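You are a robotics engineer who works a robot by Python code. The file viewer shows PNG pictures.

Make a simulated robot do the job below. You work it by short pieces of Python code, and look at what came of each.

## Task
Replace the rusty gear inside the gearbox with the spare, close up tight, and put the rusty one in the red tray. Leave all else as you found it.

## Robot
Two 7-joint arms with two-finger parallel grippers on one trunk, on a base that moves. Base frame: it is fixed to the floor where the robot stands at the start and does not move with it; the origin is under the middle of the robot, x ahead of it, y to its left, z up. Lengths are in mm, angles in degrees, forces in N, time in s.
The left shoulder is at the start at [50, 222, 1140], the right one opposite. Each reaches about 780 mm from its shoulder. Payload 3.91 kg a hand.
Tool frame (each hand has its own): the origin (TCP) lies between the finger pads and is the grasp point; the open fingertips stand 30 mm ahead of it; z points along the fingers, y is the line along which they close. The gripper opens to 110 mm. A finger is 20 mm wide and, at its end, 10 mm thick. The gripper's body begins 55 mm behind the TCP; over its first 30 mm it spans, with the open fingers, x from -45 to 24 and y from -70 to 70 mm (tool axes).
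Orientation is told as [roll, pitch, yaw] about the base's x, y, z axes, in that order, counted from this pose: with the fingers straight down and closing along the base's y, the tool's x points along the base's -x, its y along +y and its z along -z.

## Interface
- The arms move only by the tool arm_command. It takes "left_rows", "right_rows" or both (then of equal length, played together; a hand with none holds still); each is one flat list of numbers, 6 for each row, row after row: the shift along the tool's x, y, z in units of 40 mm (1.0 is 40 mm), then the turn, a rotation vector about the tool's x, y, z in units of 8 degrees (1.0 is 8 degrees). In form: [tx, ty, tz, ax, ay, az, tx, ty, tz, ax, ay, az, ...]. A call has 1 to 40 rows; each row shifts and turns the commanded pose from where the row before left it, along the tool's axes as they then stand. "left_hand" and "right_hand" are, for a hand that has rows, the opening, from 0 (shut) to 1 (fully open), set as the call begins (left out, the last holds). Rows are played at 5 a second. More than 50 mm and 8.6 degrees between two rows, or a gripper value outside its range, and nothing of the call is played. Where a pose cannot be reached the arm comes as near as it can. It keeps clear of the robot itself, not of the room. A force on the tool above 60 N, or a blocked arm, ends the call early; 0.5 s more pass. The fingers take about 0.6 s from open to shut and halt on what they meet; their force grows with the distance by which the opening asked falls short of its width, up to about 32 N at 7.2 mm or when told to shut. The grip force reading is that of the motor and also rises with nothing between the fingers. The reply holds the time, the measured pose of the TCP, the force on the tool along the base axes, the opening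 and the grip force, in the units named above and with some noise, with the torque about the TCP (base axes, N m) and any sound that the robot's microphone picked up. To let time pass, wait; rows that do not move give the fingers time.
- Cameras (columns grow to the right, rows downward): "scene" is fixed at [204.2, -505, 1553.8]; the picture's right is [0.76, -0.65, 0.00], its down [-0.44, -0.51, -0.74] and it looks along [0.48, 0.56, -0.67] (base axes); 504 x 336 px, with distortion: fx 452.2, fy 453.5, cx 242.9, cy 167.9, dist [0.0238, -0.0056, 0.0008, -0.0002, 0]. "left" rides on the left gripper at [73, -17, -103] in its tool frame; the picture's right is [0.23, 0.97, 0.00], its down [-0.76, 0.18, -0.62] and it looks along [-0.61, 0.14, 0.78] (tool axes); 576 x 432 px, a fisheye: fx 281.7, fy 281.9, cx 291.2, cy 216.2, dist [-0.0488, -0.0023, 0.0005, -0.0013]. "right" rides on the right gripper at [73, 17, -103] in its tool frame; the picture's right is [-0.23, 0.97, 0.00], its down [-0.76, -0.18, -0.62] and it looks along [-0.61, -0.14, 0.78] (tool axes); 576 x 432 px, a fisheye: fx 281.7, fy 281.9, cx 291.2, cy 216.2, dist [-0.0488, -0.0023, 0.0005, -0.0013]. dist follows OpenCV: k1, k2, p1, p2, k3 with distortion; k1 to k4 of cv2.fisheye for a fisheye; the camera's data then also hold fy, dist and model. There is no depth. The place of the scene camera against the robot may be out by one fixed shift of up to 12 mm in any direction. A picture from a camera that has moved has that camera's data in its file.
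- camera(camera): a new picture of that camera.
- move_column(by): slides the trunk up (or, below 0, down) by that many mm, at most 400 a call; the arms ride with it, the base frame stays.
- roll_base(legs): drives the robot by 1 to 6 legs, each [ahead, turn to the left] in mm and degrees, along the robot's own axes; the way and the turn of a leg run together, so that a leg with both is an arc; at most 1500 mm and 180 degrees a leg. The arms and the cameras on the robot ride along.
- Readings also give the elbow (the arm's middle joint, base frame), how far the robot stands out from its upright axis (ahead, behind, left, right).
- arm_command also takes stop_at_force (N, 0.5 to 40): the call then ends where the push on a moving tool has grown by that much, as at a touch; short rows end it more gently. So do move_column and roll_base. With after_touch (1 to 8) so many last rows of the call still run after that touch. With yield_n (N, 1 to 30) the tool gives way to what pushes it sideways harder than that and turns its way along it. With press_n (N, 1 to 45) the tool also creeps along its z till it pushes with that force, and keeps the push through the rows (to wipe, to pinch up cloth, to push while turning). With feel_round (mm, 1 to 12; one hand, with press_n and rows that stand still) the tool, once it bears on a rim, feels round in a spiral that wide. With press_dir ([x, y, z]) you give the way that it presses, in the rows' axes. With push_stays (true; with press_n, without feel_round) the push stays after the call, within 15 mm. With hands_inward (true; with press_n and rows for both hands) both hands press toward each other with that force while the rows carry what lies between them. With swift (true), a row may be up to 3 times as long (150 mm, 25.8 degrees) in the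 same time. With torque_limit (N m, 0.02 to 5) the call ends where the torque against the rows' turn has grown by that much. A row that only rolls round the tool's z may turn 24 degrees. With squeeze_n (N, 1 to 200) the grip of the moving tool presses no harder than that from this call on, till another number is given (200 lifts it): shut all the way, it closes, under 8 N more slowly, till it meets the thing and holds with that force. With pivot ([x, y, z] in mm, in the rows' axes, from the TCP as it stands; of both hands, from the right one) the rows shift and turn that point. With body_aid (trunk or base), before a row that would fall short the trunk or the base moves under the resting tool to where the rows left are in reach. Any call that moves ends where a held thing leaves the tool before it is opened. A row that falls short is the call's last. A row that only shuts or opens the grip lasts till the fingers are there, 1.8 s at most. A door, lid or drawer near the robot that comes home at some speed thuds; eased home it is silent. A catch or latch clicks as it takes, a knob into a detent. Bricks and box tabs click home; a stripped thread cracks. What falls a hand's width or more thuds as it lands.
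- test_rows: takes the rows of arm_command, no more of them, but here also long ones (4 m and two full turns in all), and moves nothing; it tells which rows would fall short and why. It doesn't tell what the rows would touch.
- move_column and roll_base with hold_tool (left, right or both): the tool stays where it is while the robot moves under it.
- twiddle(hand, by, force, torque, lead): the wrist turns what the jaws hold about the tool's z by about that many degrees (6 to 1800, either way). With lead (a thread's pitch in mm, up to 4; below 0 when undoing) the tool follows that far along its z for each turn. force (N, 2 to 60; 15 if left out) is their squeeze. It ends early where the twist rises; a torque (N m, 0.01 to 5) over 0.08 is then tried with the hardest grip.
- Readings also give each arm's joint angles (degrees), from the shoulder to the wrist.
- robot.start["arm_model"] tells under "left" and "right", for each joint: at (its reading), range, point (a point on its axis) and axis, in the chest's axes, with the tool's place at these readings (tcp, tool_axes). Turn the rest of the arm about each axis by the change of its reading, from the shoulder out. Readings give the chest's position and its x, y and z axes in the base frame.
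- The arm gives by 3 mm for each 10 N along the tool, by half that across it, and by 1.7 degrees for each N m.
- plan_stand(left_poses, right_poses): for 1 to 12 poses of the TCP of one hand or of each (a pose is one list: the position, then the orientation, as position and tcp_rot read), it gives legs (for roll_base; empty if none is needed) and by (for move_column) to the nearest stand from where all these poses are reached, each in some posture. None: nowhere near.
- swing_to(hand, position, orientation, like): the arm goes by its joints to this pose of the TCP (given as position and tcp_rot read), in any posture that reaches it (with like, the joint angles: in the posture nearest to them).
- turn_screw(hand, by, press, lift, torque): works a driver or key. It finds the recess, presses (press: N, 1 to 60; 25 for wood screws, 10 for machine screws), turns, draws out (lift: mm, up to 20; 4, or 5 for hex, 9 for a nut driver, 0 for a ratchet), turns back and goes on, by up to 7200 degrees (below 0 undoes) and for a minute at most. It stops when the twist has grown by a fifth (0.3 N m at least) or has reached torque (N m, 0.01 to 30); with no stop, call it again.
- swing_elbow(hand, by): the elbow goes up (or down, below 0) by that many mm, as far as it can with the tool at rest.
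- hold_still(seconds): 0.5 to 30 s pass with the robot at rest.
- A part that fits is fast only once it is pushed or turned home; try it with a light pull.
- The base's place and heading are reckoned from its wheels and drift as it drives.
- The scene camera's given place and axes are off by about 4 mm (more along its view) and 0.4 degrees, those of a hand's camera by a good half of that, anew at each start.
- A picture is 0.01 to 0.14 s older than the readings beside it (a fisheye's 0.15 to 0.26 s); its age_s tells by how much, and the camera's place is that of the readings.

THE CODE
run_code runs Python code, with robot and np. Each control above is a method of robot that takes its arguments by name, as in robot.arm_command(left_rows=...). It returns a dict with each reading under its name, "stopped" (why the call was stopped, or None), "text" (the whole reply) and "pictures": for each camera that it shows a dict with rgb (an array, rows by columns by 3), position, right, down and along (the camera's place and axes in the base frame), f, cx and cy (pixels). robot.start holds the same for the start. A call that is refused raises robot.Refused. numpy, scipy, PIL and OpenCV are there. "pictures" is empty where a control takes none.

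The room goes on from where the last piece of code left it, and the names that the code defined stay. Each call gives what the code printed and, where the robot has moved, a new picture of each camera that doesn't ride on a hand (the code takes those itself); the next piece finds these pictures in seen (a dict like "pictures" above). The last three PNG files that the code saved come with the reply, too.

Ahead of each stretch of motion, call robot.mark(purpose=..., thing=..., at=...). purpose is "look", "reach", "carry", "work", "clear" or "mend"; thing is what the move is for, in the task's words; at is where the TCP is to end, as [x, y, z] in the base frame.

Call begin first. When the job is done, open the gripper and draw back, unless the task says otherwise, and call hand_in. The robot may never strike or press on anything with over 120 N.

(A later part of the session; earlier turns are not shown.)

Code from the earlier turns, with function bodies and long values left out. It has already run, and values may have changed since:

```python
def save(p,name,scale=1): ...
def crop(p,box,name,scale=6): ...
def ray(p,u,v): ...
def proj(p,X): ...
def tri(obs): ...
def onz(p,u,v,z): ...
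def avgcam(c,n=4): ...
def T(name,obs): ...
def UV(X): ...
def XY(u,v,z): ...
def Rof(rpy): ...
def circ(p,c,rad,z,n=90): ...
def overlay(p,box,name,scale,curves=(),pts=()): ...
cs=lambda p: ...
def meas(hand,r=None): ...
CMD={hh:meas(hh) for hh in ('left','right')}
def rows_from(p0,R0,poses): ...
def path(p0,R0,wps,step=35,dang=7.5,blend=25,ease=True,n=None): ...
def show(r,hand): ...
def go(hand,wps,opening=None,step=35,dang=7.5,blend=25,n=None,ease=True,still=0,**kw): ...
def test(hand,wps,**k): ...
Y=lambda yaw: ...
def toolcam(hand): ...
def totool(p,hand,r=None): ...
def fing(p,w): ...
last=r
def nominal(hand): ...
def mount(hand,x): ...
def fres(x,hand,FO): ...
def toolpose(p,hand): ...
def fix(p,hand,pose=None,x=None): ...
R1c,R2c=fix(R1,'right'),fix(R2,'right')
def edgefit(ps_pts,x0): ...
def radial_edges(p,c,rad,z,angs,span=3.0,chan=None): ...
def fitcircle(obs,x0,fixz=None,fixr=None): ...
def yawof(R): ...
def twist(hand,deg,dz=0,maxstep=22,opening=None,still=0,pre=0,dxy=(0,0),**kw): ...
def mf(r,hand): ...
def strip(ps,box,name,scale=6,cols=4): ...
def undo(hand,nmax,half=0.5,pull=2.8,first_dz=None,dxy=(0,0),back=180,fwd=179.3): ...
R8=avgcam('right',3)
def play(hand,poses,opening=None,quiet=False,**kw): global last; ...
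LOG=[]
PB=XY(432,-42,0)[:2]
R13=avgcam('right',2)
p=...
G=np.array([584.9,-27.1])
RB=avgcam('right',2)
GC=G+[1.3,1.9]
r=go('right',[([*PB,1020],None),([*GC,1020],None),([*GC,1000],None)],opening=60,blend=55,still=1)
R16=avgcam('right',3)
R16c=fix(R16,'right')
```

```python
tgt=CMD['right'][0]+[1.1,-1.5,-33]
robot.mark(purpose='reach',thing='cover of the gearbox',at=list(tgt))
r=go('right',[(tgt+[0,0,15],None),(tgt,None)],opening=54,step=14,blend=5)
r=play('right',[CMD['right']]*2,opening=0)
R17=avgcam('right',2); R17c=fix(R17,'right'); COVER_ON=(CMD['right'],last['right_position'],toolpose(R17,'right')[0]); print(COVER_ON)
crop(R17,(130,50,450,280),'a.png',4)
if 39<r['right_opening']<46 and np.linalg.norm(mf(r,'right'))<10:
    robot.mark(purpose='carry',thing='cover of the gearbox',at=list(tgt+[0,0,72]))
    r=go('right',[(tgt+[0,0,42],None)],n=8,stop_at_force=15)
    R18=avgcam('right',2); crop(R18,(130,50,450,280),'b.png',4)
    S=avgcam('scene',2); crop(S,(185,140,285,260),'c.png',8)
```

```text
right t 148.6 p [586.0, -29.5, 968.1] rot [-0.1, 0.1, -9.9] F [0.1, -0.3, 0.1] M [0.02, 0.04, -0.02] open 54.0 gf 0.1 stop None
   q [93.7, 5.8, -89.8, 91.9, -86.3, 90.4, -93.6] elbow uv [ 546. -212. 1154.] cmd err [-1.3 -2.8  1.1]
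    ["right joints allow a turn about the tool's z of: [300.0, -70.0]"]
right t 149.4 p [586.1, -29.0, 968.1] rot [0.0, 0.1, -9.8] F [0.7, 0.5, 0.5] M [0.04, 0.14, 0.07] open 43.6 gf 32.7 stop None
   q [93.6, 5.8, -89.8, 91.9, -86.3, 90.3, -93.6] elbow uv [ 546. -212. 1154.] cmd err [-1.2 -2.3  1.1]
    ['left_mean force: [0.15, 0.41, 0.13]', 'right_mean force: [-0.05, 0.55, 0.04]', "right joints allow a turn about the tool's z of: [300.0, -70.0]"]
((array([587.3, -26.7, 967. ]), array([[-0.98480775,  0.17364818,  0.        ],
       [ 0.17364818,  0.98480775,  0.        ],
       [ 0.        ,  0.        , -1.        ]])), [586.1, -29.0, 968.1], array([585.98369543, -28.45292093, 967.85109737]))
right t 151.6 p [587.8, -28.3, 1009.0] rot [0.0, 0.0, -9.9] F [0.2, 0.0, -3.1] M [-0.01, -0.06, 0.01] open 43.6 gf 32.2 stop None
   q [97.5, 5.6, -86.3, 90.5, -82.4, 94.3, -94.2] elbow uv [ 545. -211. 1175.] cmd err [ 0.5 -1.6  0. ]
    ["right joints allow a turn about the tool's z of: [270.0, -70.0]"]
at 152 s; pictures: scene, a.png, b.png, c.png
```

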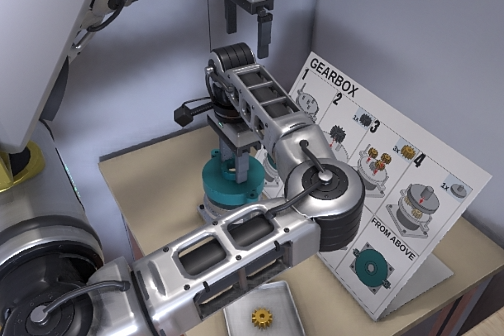

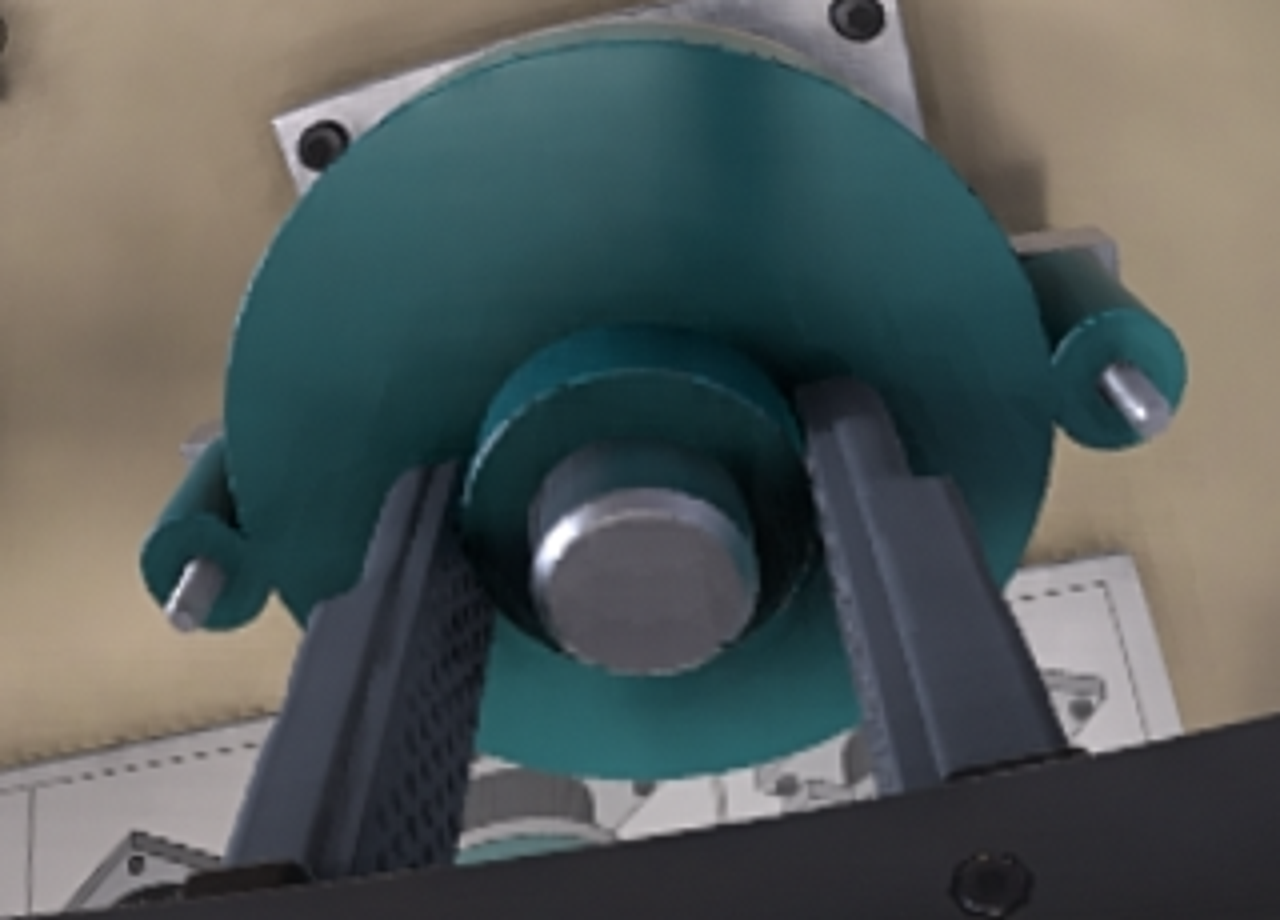

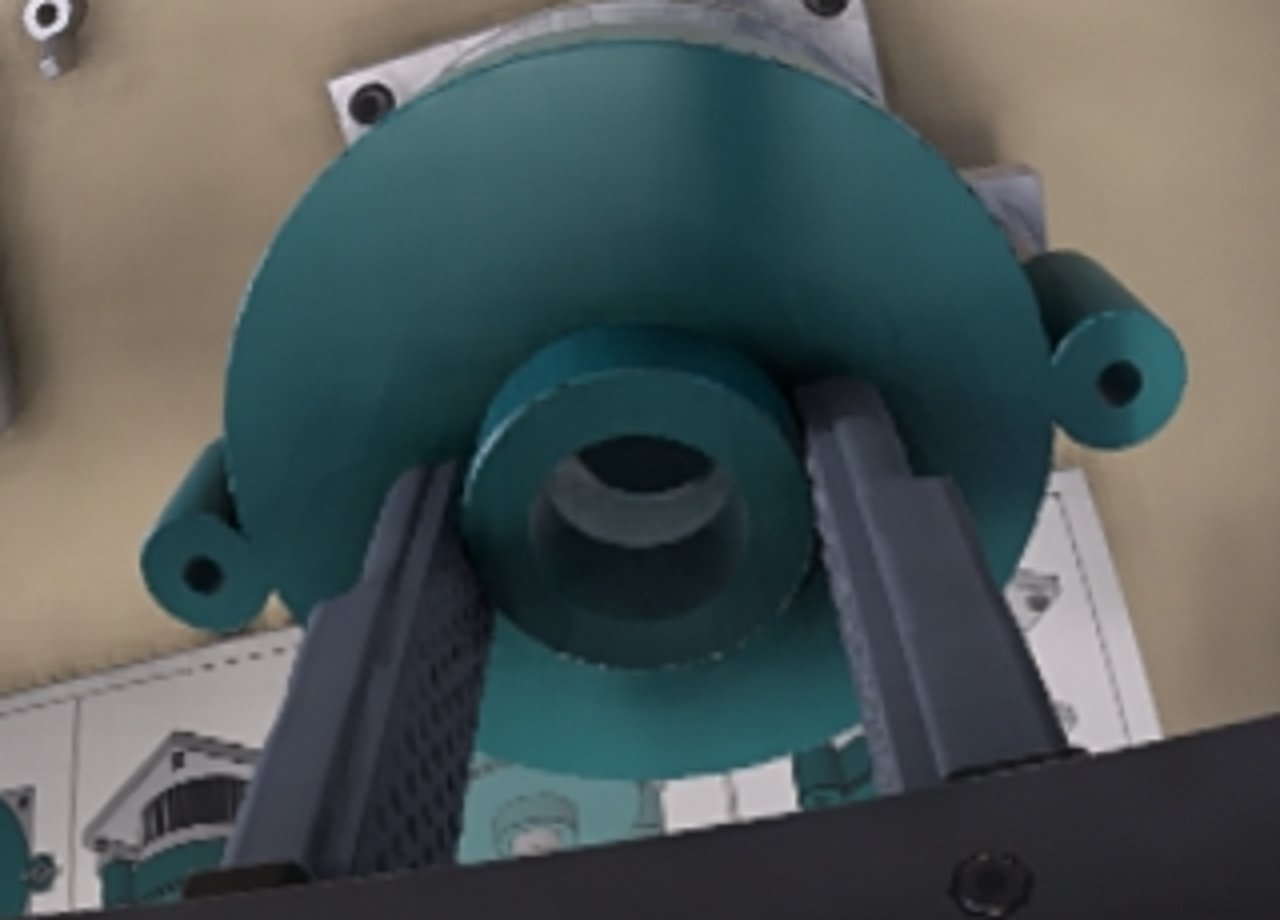

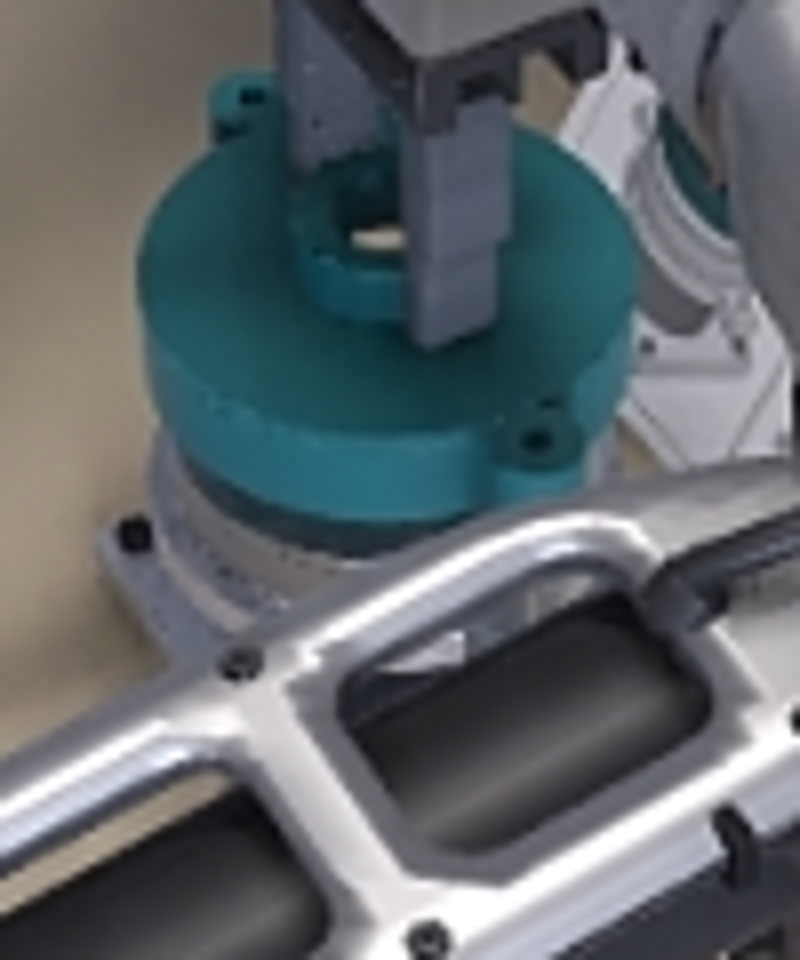

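```python
p=CMD['right'][0]; PC=XY(464,177,0)[:2]
wp=[(p+[0,0,32],None),([*PC,1041],Y(-38)),([*PC,920],Y(-40))]
test('right',wp+[([*PC,898],None)],blend=14)
robot.mark(purpose='carry',thing='cover of the gearbox',at=[*PC,907])
r=go('right',wp,blend=14,step=30)
R19=avgcam('right',2); save(R19,'right.png',2)
r=go('right',[([*PC,898],None)],n=10,ease=False,stop_at_force=4)
R20=avgcam('right',2); save(R20,'a.png',2)
```

```text
12 every row is in reach
right t 154.6 p [486.7, 91.3, 921.0] rot [0.1, -0.1, -39.7] F [-0.4, 1.0, -3.5] M [0.0, 0.01, 0.01] open 43.6 gf 32.0 stop None
   q [93.9, -15.5, -97.3, 91.7, -86.6, 81.4, -43.2] elbow uv [ 529. -103. 1151.] cmd err [-1.  -2.4  1. ]
    ["right joints allow a turn about the tool's z of: [220.0, -120.0]"]
right t 156.7 p [485.7, 91.9, 908.3] rot [0.1, -0.1, -39.7] F [-0.1, 0.3, -3.3] M [-0.01, -0.03, 0.03] open 43.6 gf 32.5 stop stopped in row 8 (right hand): the force on the tool changed by as much as was asked; the commanded pose now lies on the row's line, as far along as the tool got
   q [92.7, -15.7, -98.9, 91.4, -87.7, 80.3, -43.2] elbow uv [ 529. -105. 1146.] cmd err [-2.  -1.8  0. ]
    ["right joints allow a turn about the tool's z of: [210.0, -120.0]", "stopped in row 8 (right hand): the force on the tool changed by as much as was asked; the commanded pose now lies on the row's line, as far along as the tool got"]
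at 157 s; pictures: scene, right.png, a.png
```

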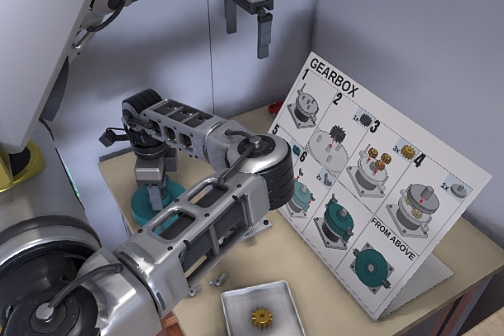

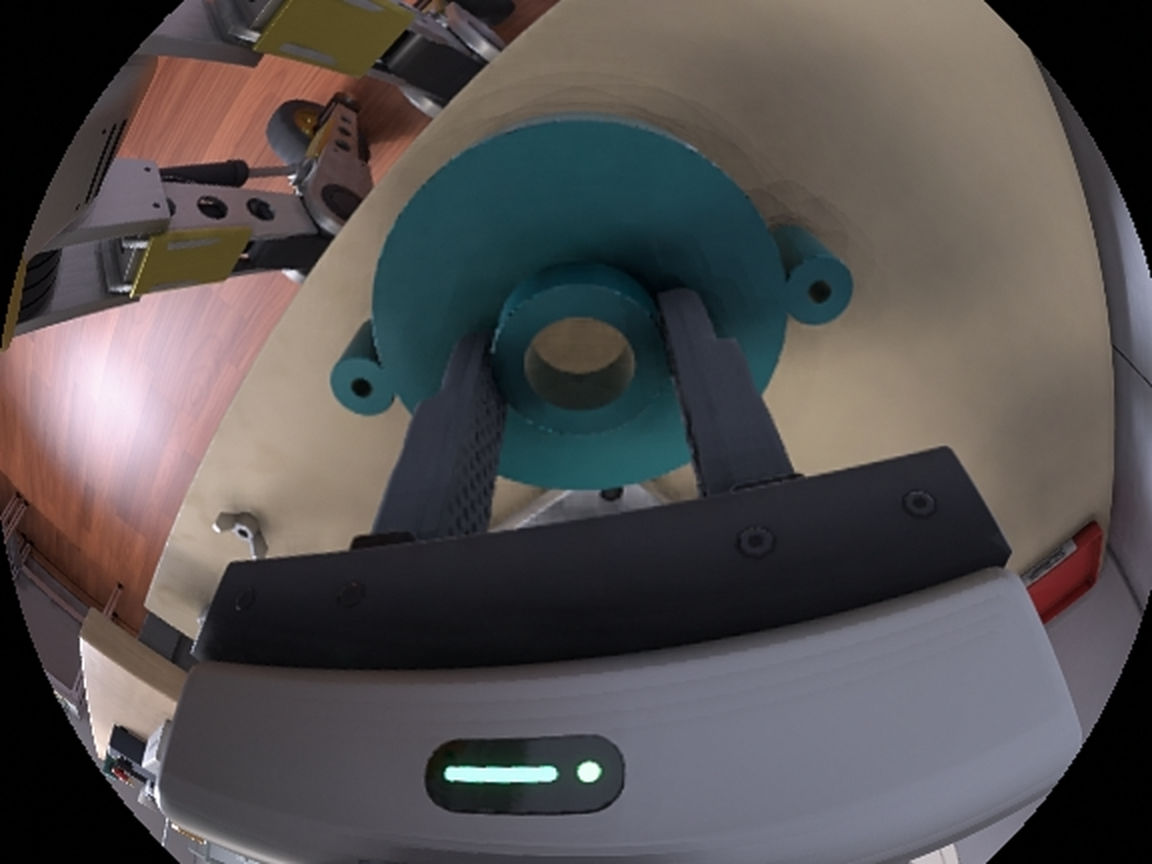

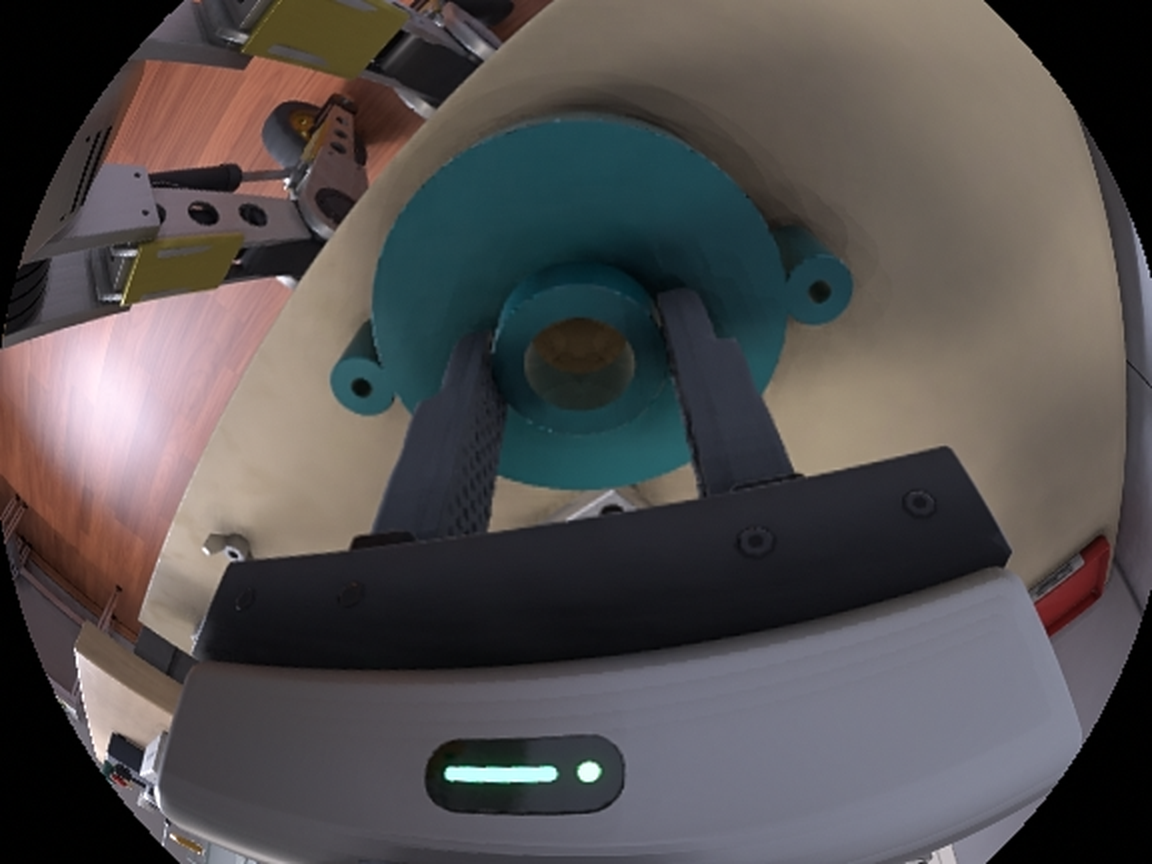

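```python
p,R=CMD['right']
r=play('right',[(p+[0,0,-1.0],R)],quiet=True)
PC_pose=CMD['right']
robot.mark(purpose='clear',thing='cover of the gearbox',at=[*PC,950])
r=play('right',[CMD['right']],opening=56)
RC=avgcam('right',2); PC_meas=last['right_position']
r=go('right',[([*PC,945],None)],n=3,quiet=True)
GC=np.array([587.0,-26.3])
robot.mark(purpose='reach',thing='output disc of the gearbox',at=[*GC,1003])
r=go('right',[([*PC,1020],Y(-34)),([*GC,1020],Y(-12)),([*GC,1003],Y(-10))],opening=44,blend=45,still=1)
R21=avgcam('right',3); R21c=fix(R21,'right'); print(toolpose(R21,'right')[0])
overlay(R21,(160,30,420,260),'b.png',5,[circ(R21c,G,53,929),circ(R21c,G,10.5,964)]); save(R21,'right.png',2)
```

```text
right t 157.6 p [486.0, 93.0, 907.5] rot [0.2, 0.1, -40.3] F [0.4, 0.0, 0.1] M [0.0, -0.02, -0.02] open 55.8 gf 0.2 stop None
   q [92.6, -15.7, -99.0, 91.3, -87.8, 80.2, -42.7] elbow uv [ 529. -105. 1146.] cmd err [-1.7 -0.7  0.2]
    ['left_mean force: [-0.1, -0.05, -0.09]', 'right_mean force: [-0.16, -0.16, 0.01]', "right joints allow a turn about the tool's z of: [210.0, -120.0]"]
right t 161.3 p [586.8, -27.1, 1003.9] rot [0.0, 0.0, -10.1] F [-0.1, -0.2, 1.0] M [-0.01, 0.0, -0.02] open 43.5 gf 0.0 stop None
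   q [97.4, 5.5, -87.5, 90.5, -82.6, 93.1, -94.2] elbow uv [ 543. -210. 1174.] cmd err [-0.2 -0.8  0.9]
    ["right joints allow a turn about the tool's z of: [270.0, -70.0]"]
[ 586.93255861  -29.05939988 1003.27502872]
at 161 s; pictures: scene, b.png, right.png
```

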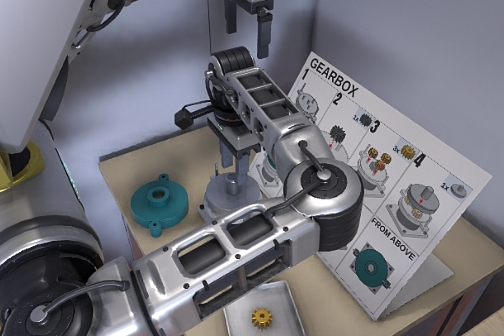

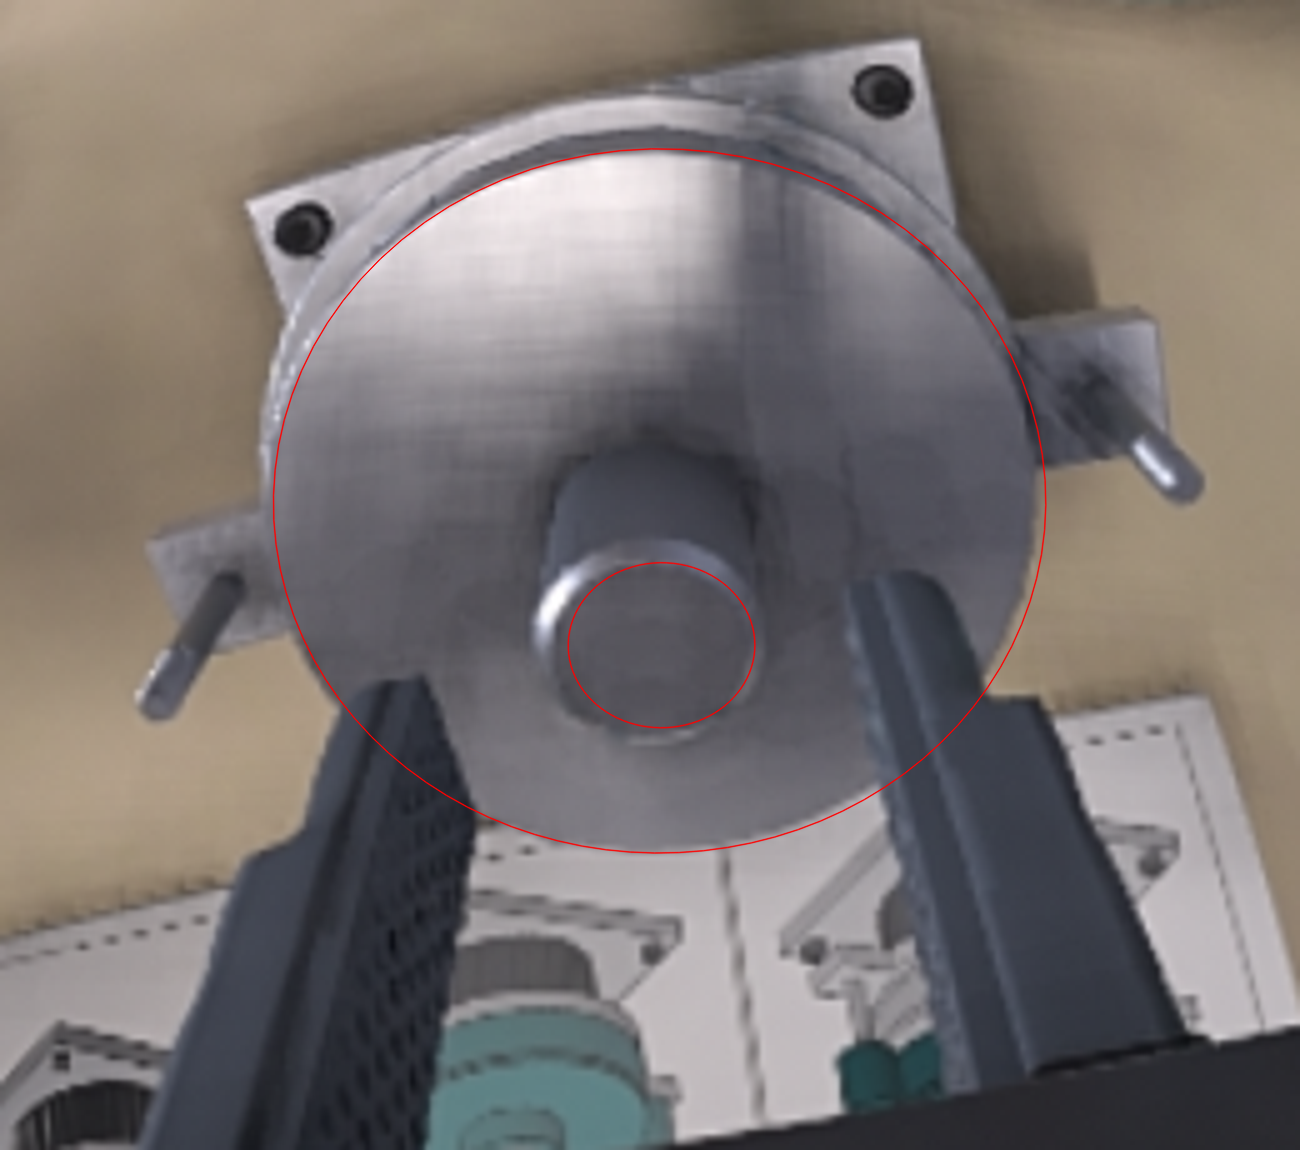

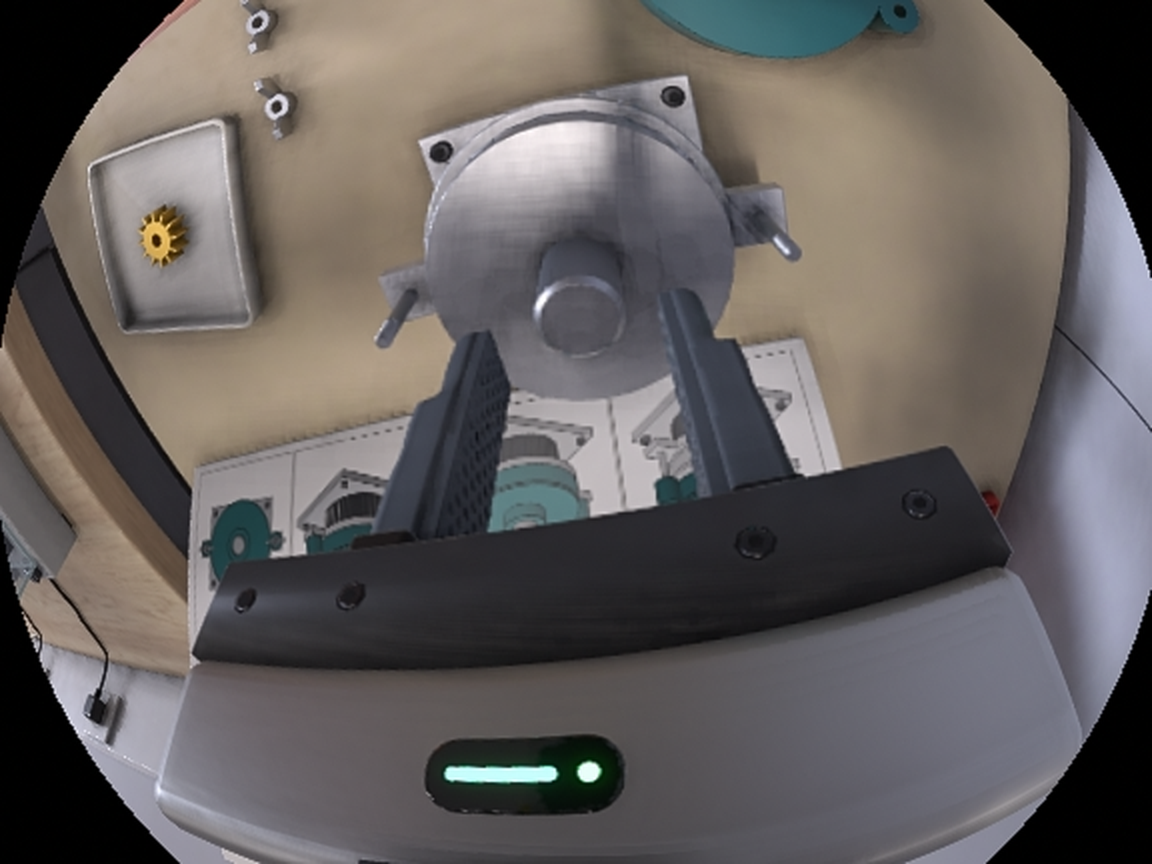

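```python
tgt=CMD['right'][0]+[-1.9,0.7,-36]
robot.mark(purpose='reach',thing='output disc of the gearbox',at=list(tgt))
r=go('right',[(tgt+[0,0,15],None),(tgt,None)],opening=38,step=14,blend=5)
r=play('right',[CMD['right']]*2,opening=0)
R22=avgcam('right',2); R22c=fix(R22,'right'); DISC_ON=(CMD['right'],last['right_position'],toolpose(R22,'right')[0]); print(DISC_ON)
crop(R22,(130,30,450,280),'a.png',4)
if 22<r['right_opening']<28 and np.linalg.norm(mf(r,'right'))<10:
    robot.mark(purpose='carry',thing='output disc of the gearbox',at=list(tgt+[0,0,30]))
    r=go('right',[(tgt+[0,0,30],None)],n=6,stop_at_force=15)
    R23=avgcam('right',2); crop(R23,(130,30,450,280),'b.png',4)
    S=avgcam('scene',2); crop(S,(185,140,285,260),'c.png',8)
```

```text
right t 162.5 p [584.4, -26.0, 967.5] rot [0.1, 0.0, -10.1] F [-0.1, -0.8, 0.2] M [-0.02, 0.0, 0.02] open 37.8 gf 0.0 stop None
   q [94.0, 5.7, -90.4, 92.2, -86.0, 89.8, -93.1] elbow uv [ 546. -212. 1158.] cmd err [-0.7 -0.4  0.5]
    ["right joints allow a turn about the tool's z of: [300.0, -70.0]"]
right t 163.3 p [584.4, -26.0, 967.5] rot [0.1, 0.0, -10.1] F [-0.6, 0.8, -0.6] M [-0.16, -0.1, 0.06] open 26.0 gf 32.0 stop None
   q [94.0, 5.7, -90.4, 92.2, -86.0, 89.8, -93.1] elbow uv [ 546. -212. 1158.] cmd err [-0.7 -0.4  0.5]
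    ['left_mean force: [0.04, -0.34, -0.14]', 'right_mean force: [0.16, 0.25, 0.53]', "right joints allow a turn about the tool's z of: [300.0, -70.0]"]
((array([585.1, -25.6, 967. ]), array([[-0.98480775,  0.17364818,  0.        ],
       [ 0.17364818,  0.98480775,  0.        ],
       [ 0.        ,  0.        , -1.        ]])), [584.4, -26.0, 967.5], array([584.02624063, -27.70769783, 966.61736689]))
right t 165.1 p [584.0, -27.1, 998.4] rot [0.1, 0.0, -10.1] F [0.5, -0.5, -6.3] M [-0.03, 0.0, -0.02] open 26.0 gf 31.8 stop None
   q [96.8, 5.6, -87.7, 91.4, -83.1, 92.7, -93.5] elbow uv [ 541. -210. 1174.] cmd err [-1.1 -1.5  1.4]
    ["right joints allow a turn about the tool's z of: [270.0, -70.0]"]
at 165 s; pictures: scene, a.png, b.png, c.png
```

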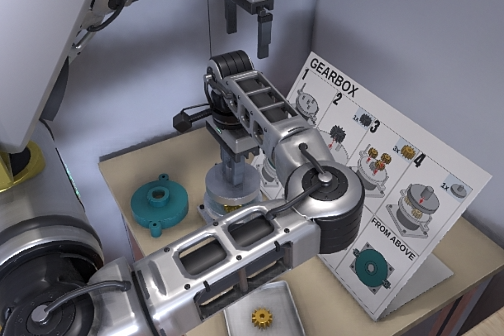

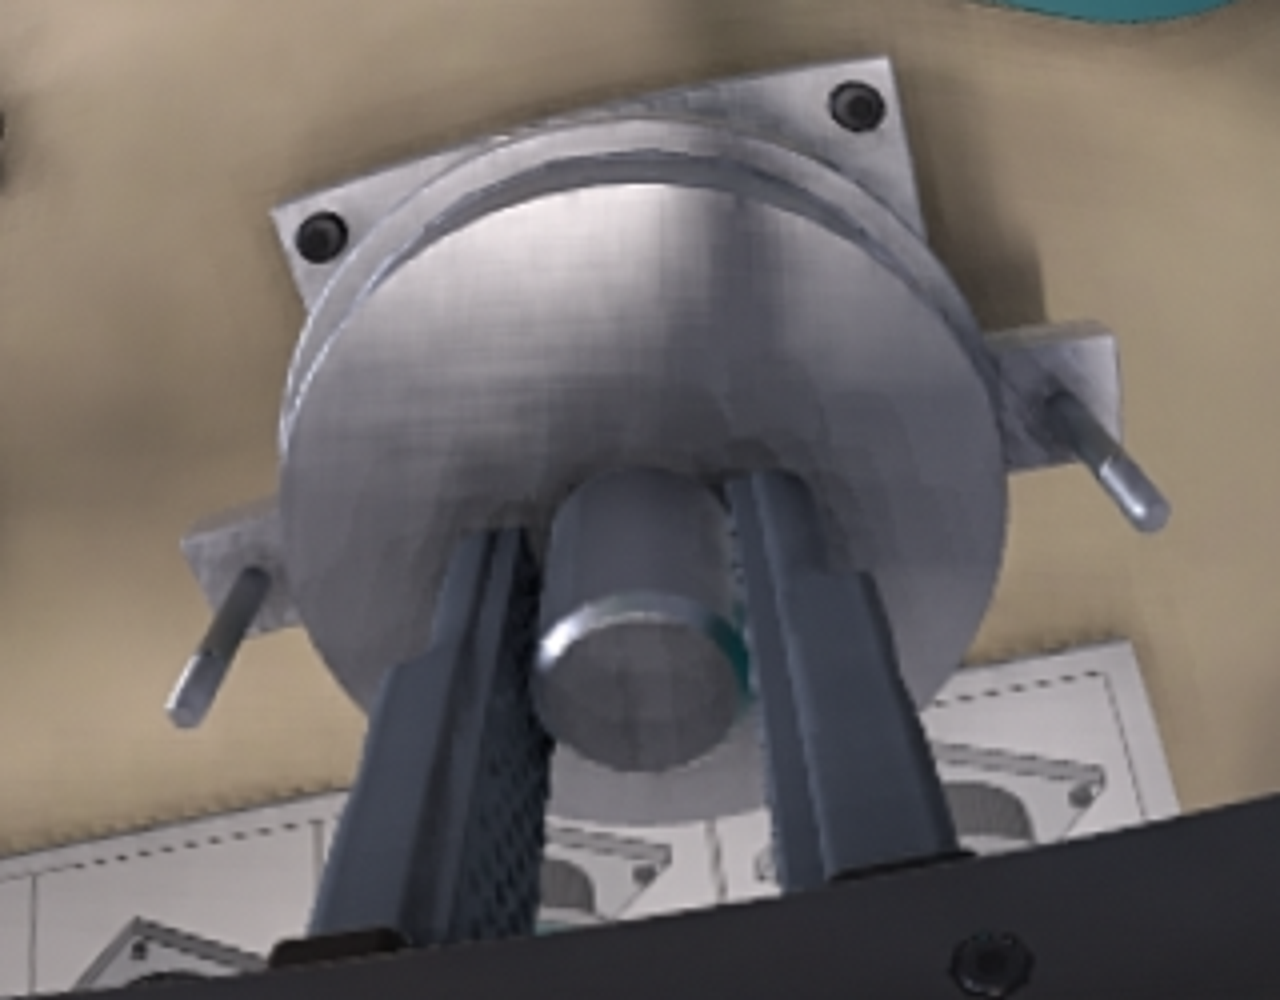

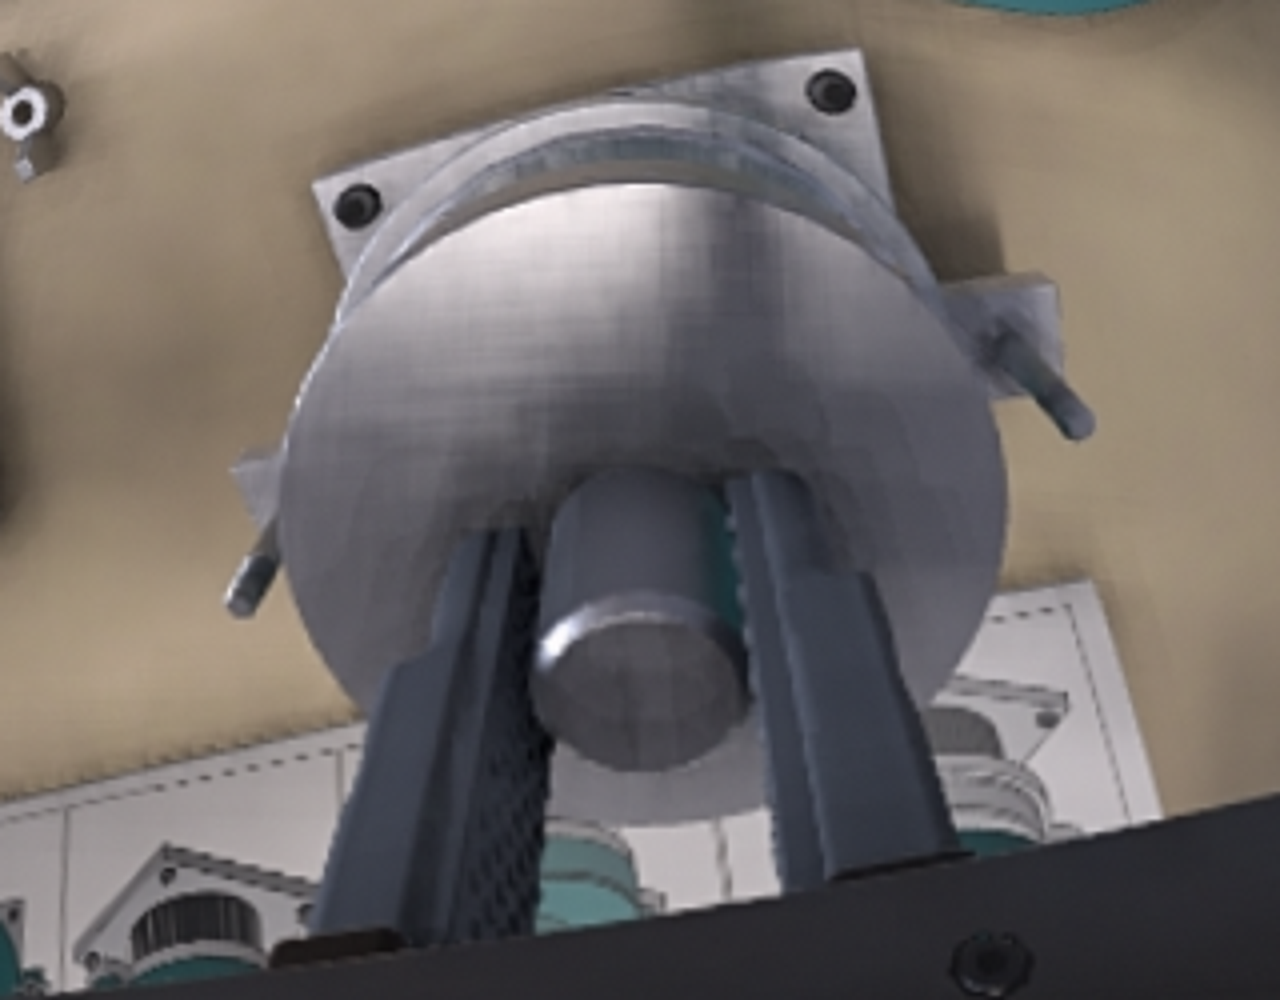

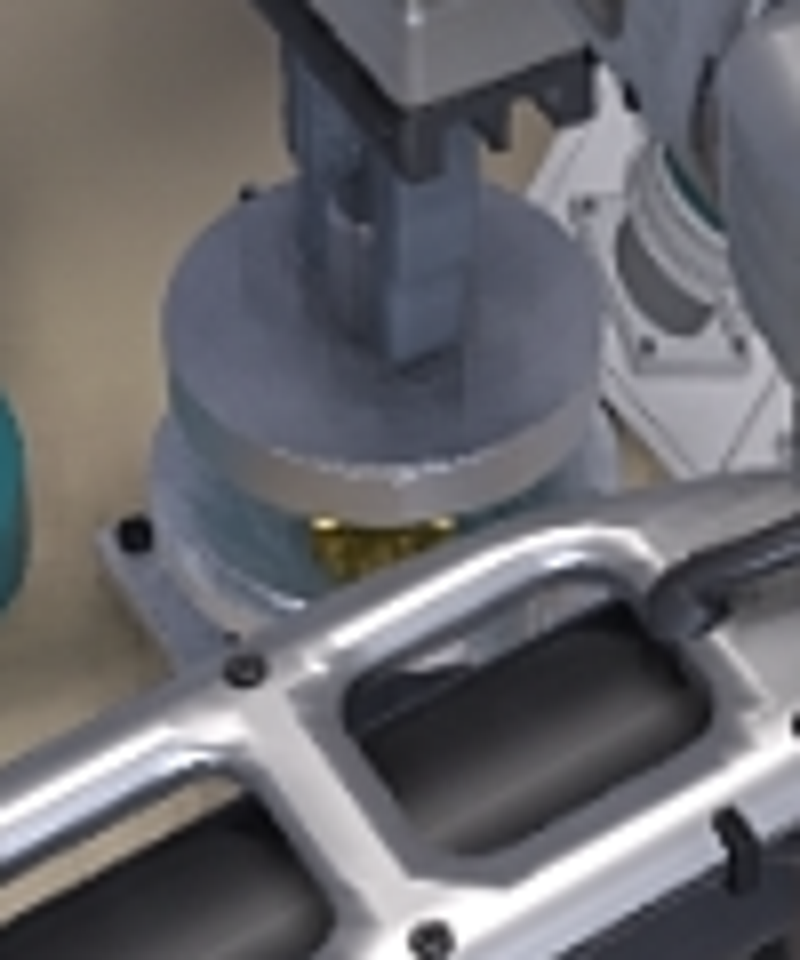

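```python
p=CMD['right'][0]; PD=XY(456,39,0)[:2]
robot.mark(purpose='carry',thing='output disc of the gearbox',at=[*PD,903])
r=go('right',[(p+[0,0,18],None),([*PD,1015],None),([*PD,918],None)],blend=14,step=30)
R24=avgcam('right',2); save(R24,'right.png',2)
r=go('right',[([*PD,894],None)],n=11,ease=False,stop_at_force=6)
R25=avgcam('right',2)
S=avgcam('scene',3); crop(S,(185,140,285,260),'c.png',8)
```

```text
right t 167.8 p [455.0, -43.5, 919.8] rot [0.1, 0.0, -10.1] F [0.5, -0.8, -6.9] M [-0.01, -0.03, 0.0] open 26.0 gf 32.5 stop None
   q [90.9, 10.7, -95.9, 122.1, -92.3, 84.6, -68.1] elbow uv [ 541. -239. 1139.] cmd err [-0.8 -2.7  1.8]
    ["right joints allow a turn about the tool's z of: [240.0, -100.0]"]
right t 170.1 p [454.9, -42.0, 903.8] rot [0.0, 0.0, -10.1] F [-0.5, 0.4, -6.5] M [-0.02, 0.01, -0.03] open 26.0 gf 32.5 stop stopped in row 9 (right hand): the force on the tool changed by as much as was asked; the commanded pose now lies on the row's line, as far along as the tool got
   q [89.4, 10.2, -97.9, 121.5, -94.7, 83.5, -68.0] elbow uv [ 543. -236. 1127.] cmd err [-0.9 -1.2  0. ]
    ["right joints allow a turn about the tool's z of: [240.0, -100.0]", "stopped in row 9 (right hand): the force on the tool changed by as much as was asked; the commanded pose now lies on the row's line, as far along as the tool got"]
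at 170 s; pictures: scene, right.png, c.png
```

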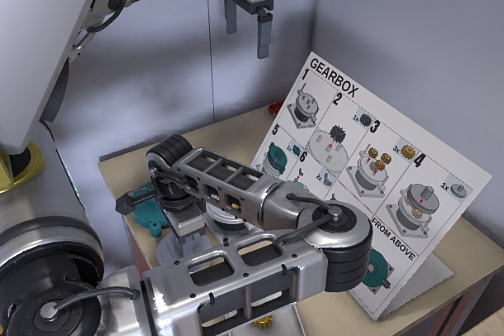

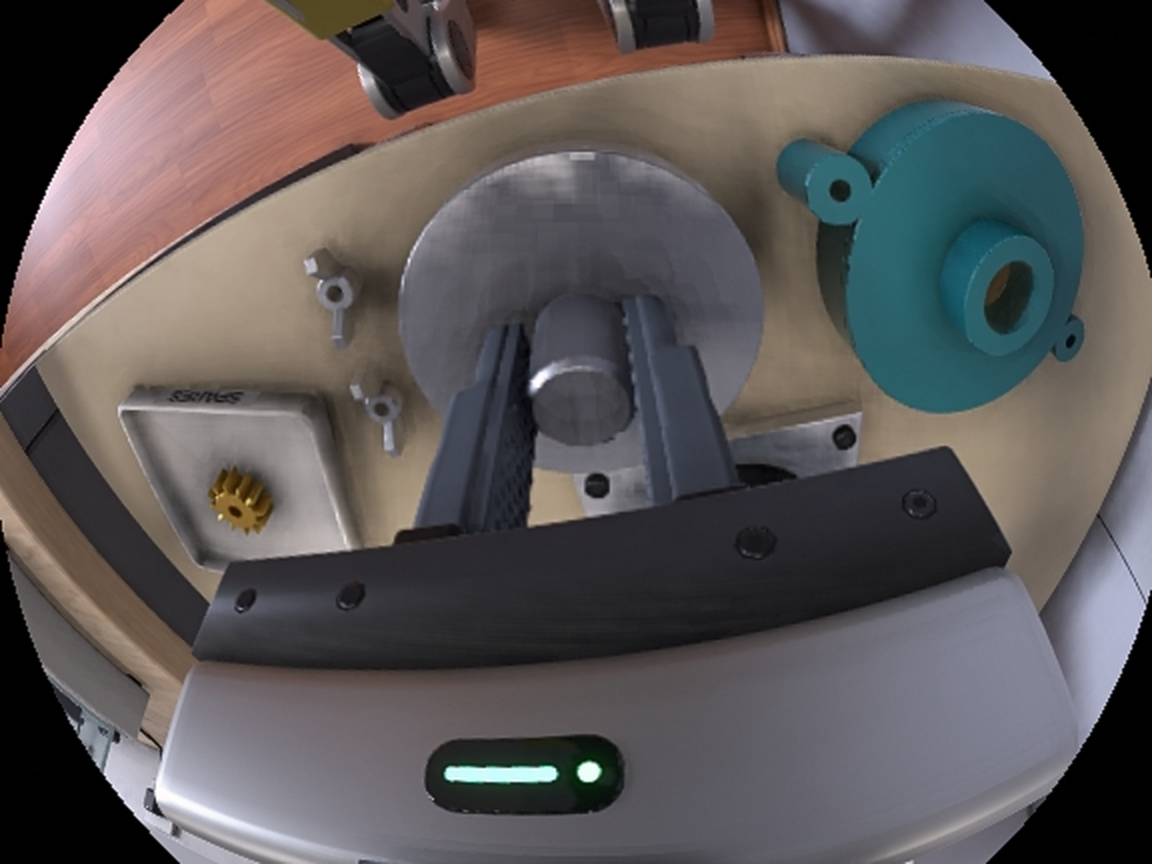

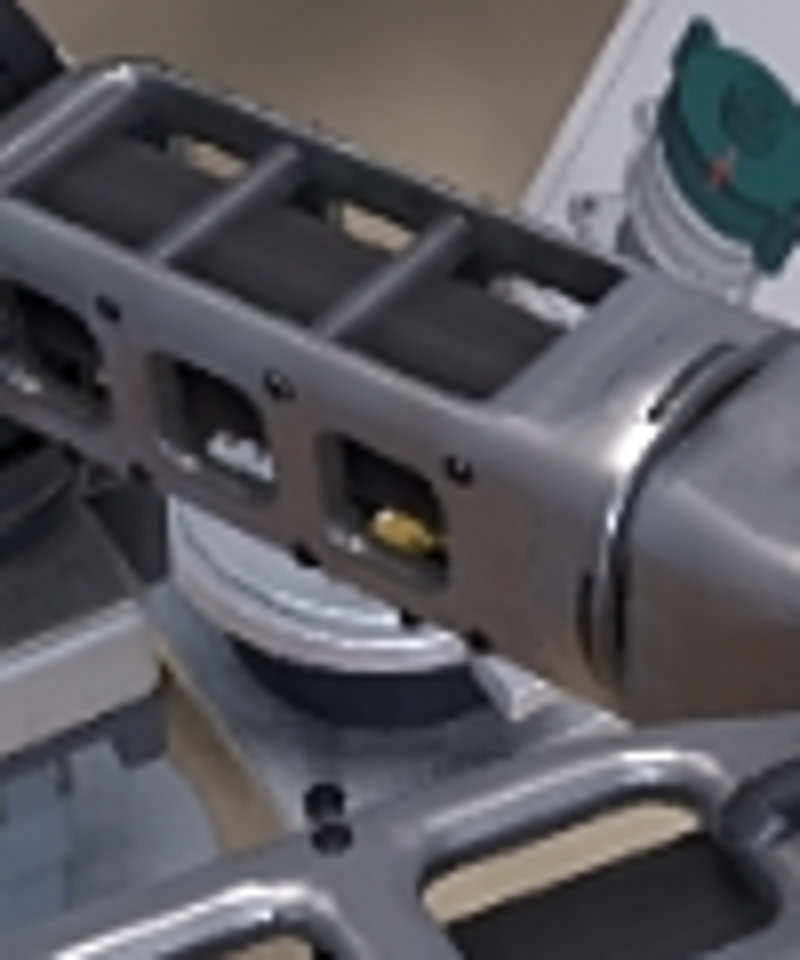

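```python
p,R=CMD['right']
r=play('right',[(p+[0,0,-2.0],R)],quiet=True)
PD_pose=CMD['right']
robot.mark(purpose='clear',thing='output disc of the gearbox',at=[*PD,950])
r=play('right',[CMD['right']],opening=46)
RD=avgcam('right',2); PD_meas=last['right_position']
RDc=fix(RD,'right')
print(T('spare',[(fix(R21,'right'),157/2,241/2),(fix(R24,'right'),235/2,512/2),(fix(R8,'right'),323/2,470/2),(R2c,190+532/7,100+1015/7)]))
SP=np.array([477.5,-234.5])
robot.mark(purpose='reach',thing='spare gear',at=[*SP,1000])
r=go('right',[([*PD,1000],None),([*SP,1000],None)],blend=45,still=1)
R26=avgcam('right',3); R26c=fix(R26,'right'); save(R26,'right.png',2)
crop(R26,(380,100,540,260),'b.png',7)
S3=avgcam('scene',4); crop(S3,(185,140,285,260),'c.png',10)
```

```text
right t 171.4 p [455.1, -42.0, 904.0] rot [0.1, 0.0, -10.1] F [-0.4, 0.2, 0.3] M [-0.04, 0.0, 0.01] open 45.8 gf 0.1 stop None
   q [89.4, 10.2, -97.9, 121.4, -94.8, 83.5, -68.1] elbow uv [ 543. -236. 1127.] cmd err [-0.7 -1.2  2.2]
    ['left_mean force: [0.11, 0.26, -0.27]', 'right_mean force: [0.03, -0.15, -2.04]', "right joints allow a turn about the tool's z of: [240.0, -100.0]"]
spare [ 476.3 -235.3  865. ] [1.4, 2.1, 2.6, 1.2]
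[ 476.28674816 -235.33459577  864.96290592]
right t 174.1 p [475.2, -236.3, 998.7] rot [0.1, 0.0, -10.0] F [0.1, 1.2, -0.2] M [0.01, 0.0, -0.01] open 45.8 gf 0.0 stop None
   q [95.7, 53.0, -83.2, 132.2, -79.8, 96.0, -99.8] elbow uv [ 440. -429. 1154.] cmd err [-2.3 -1.8 -1.3]
    ["right joints allow a turn about the tool's z of: [270.0, -70.0]"]
at 174 s; pictures: scene, right.png, b.png, c.png
```

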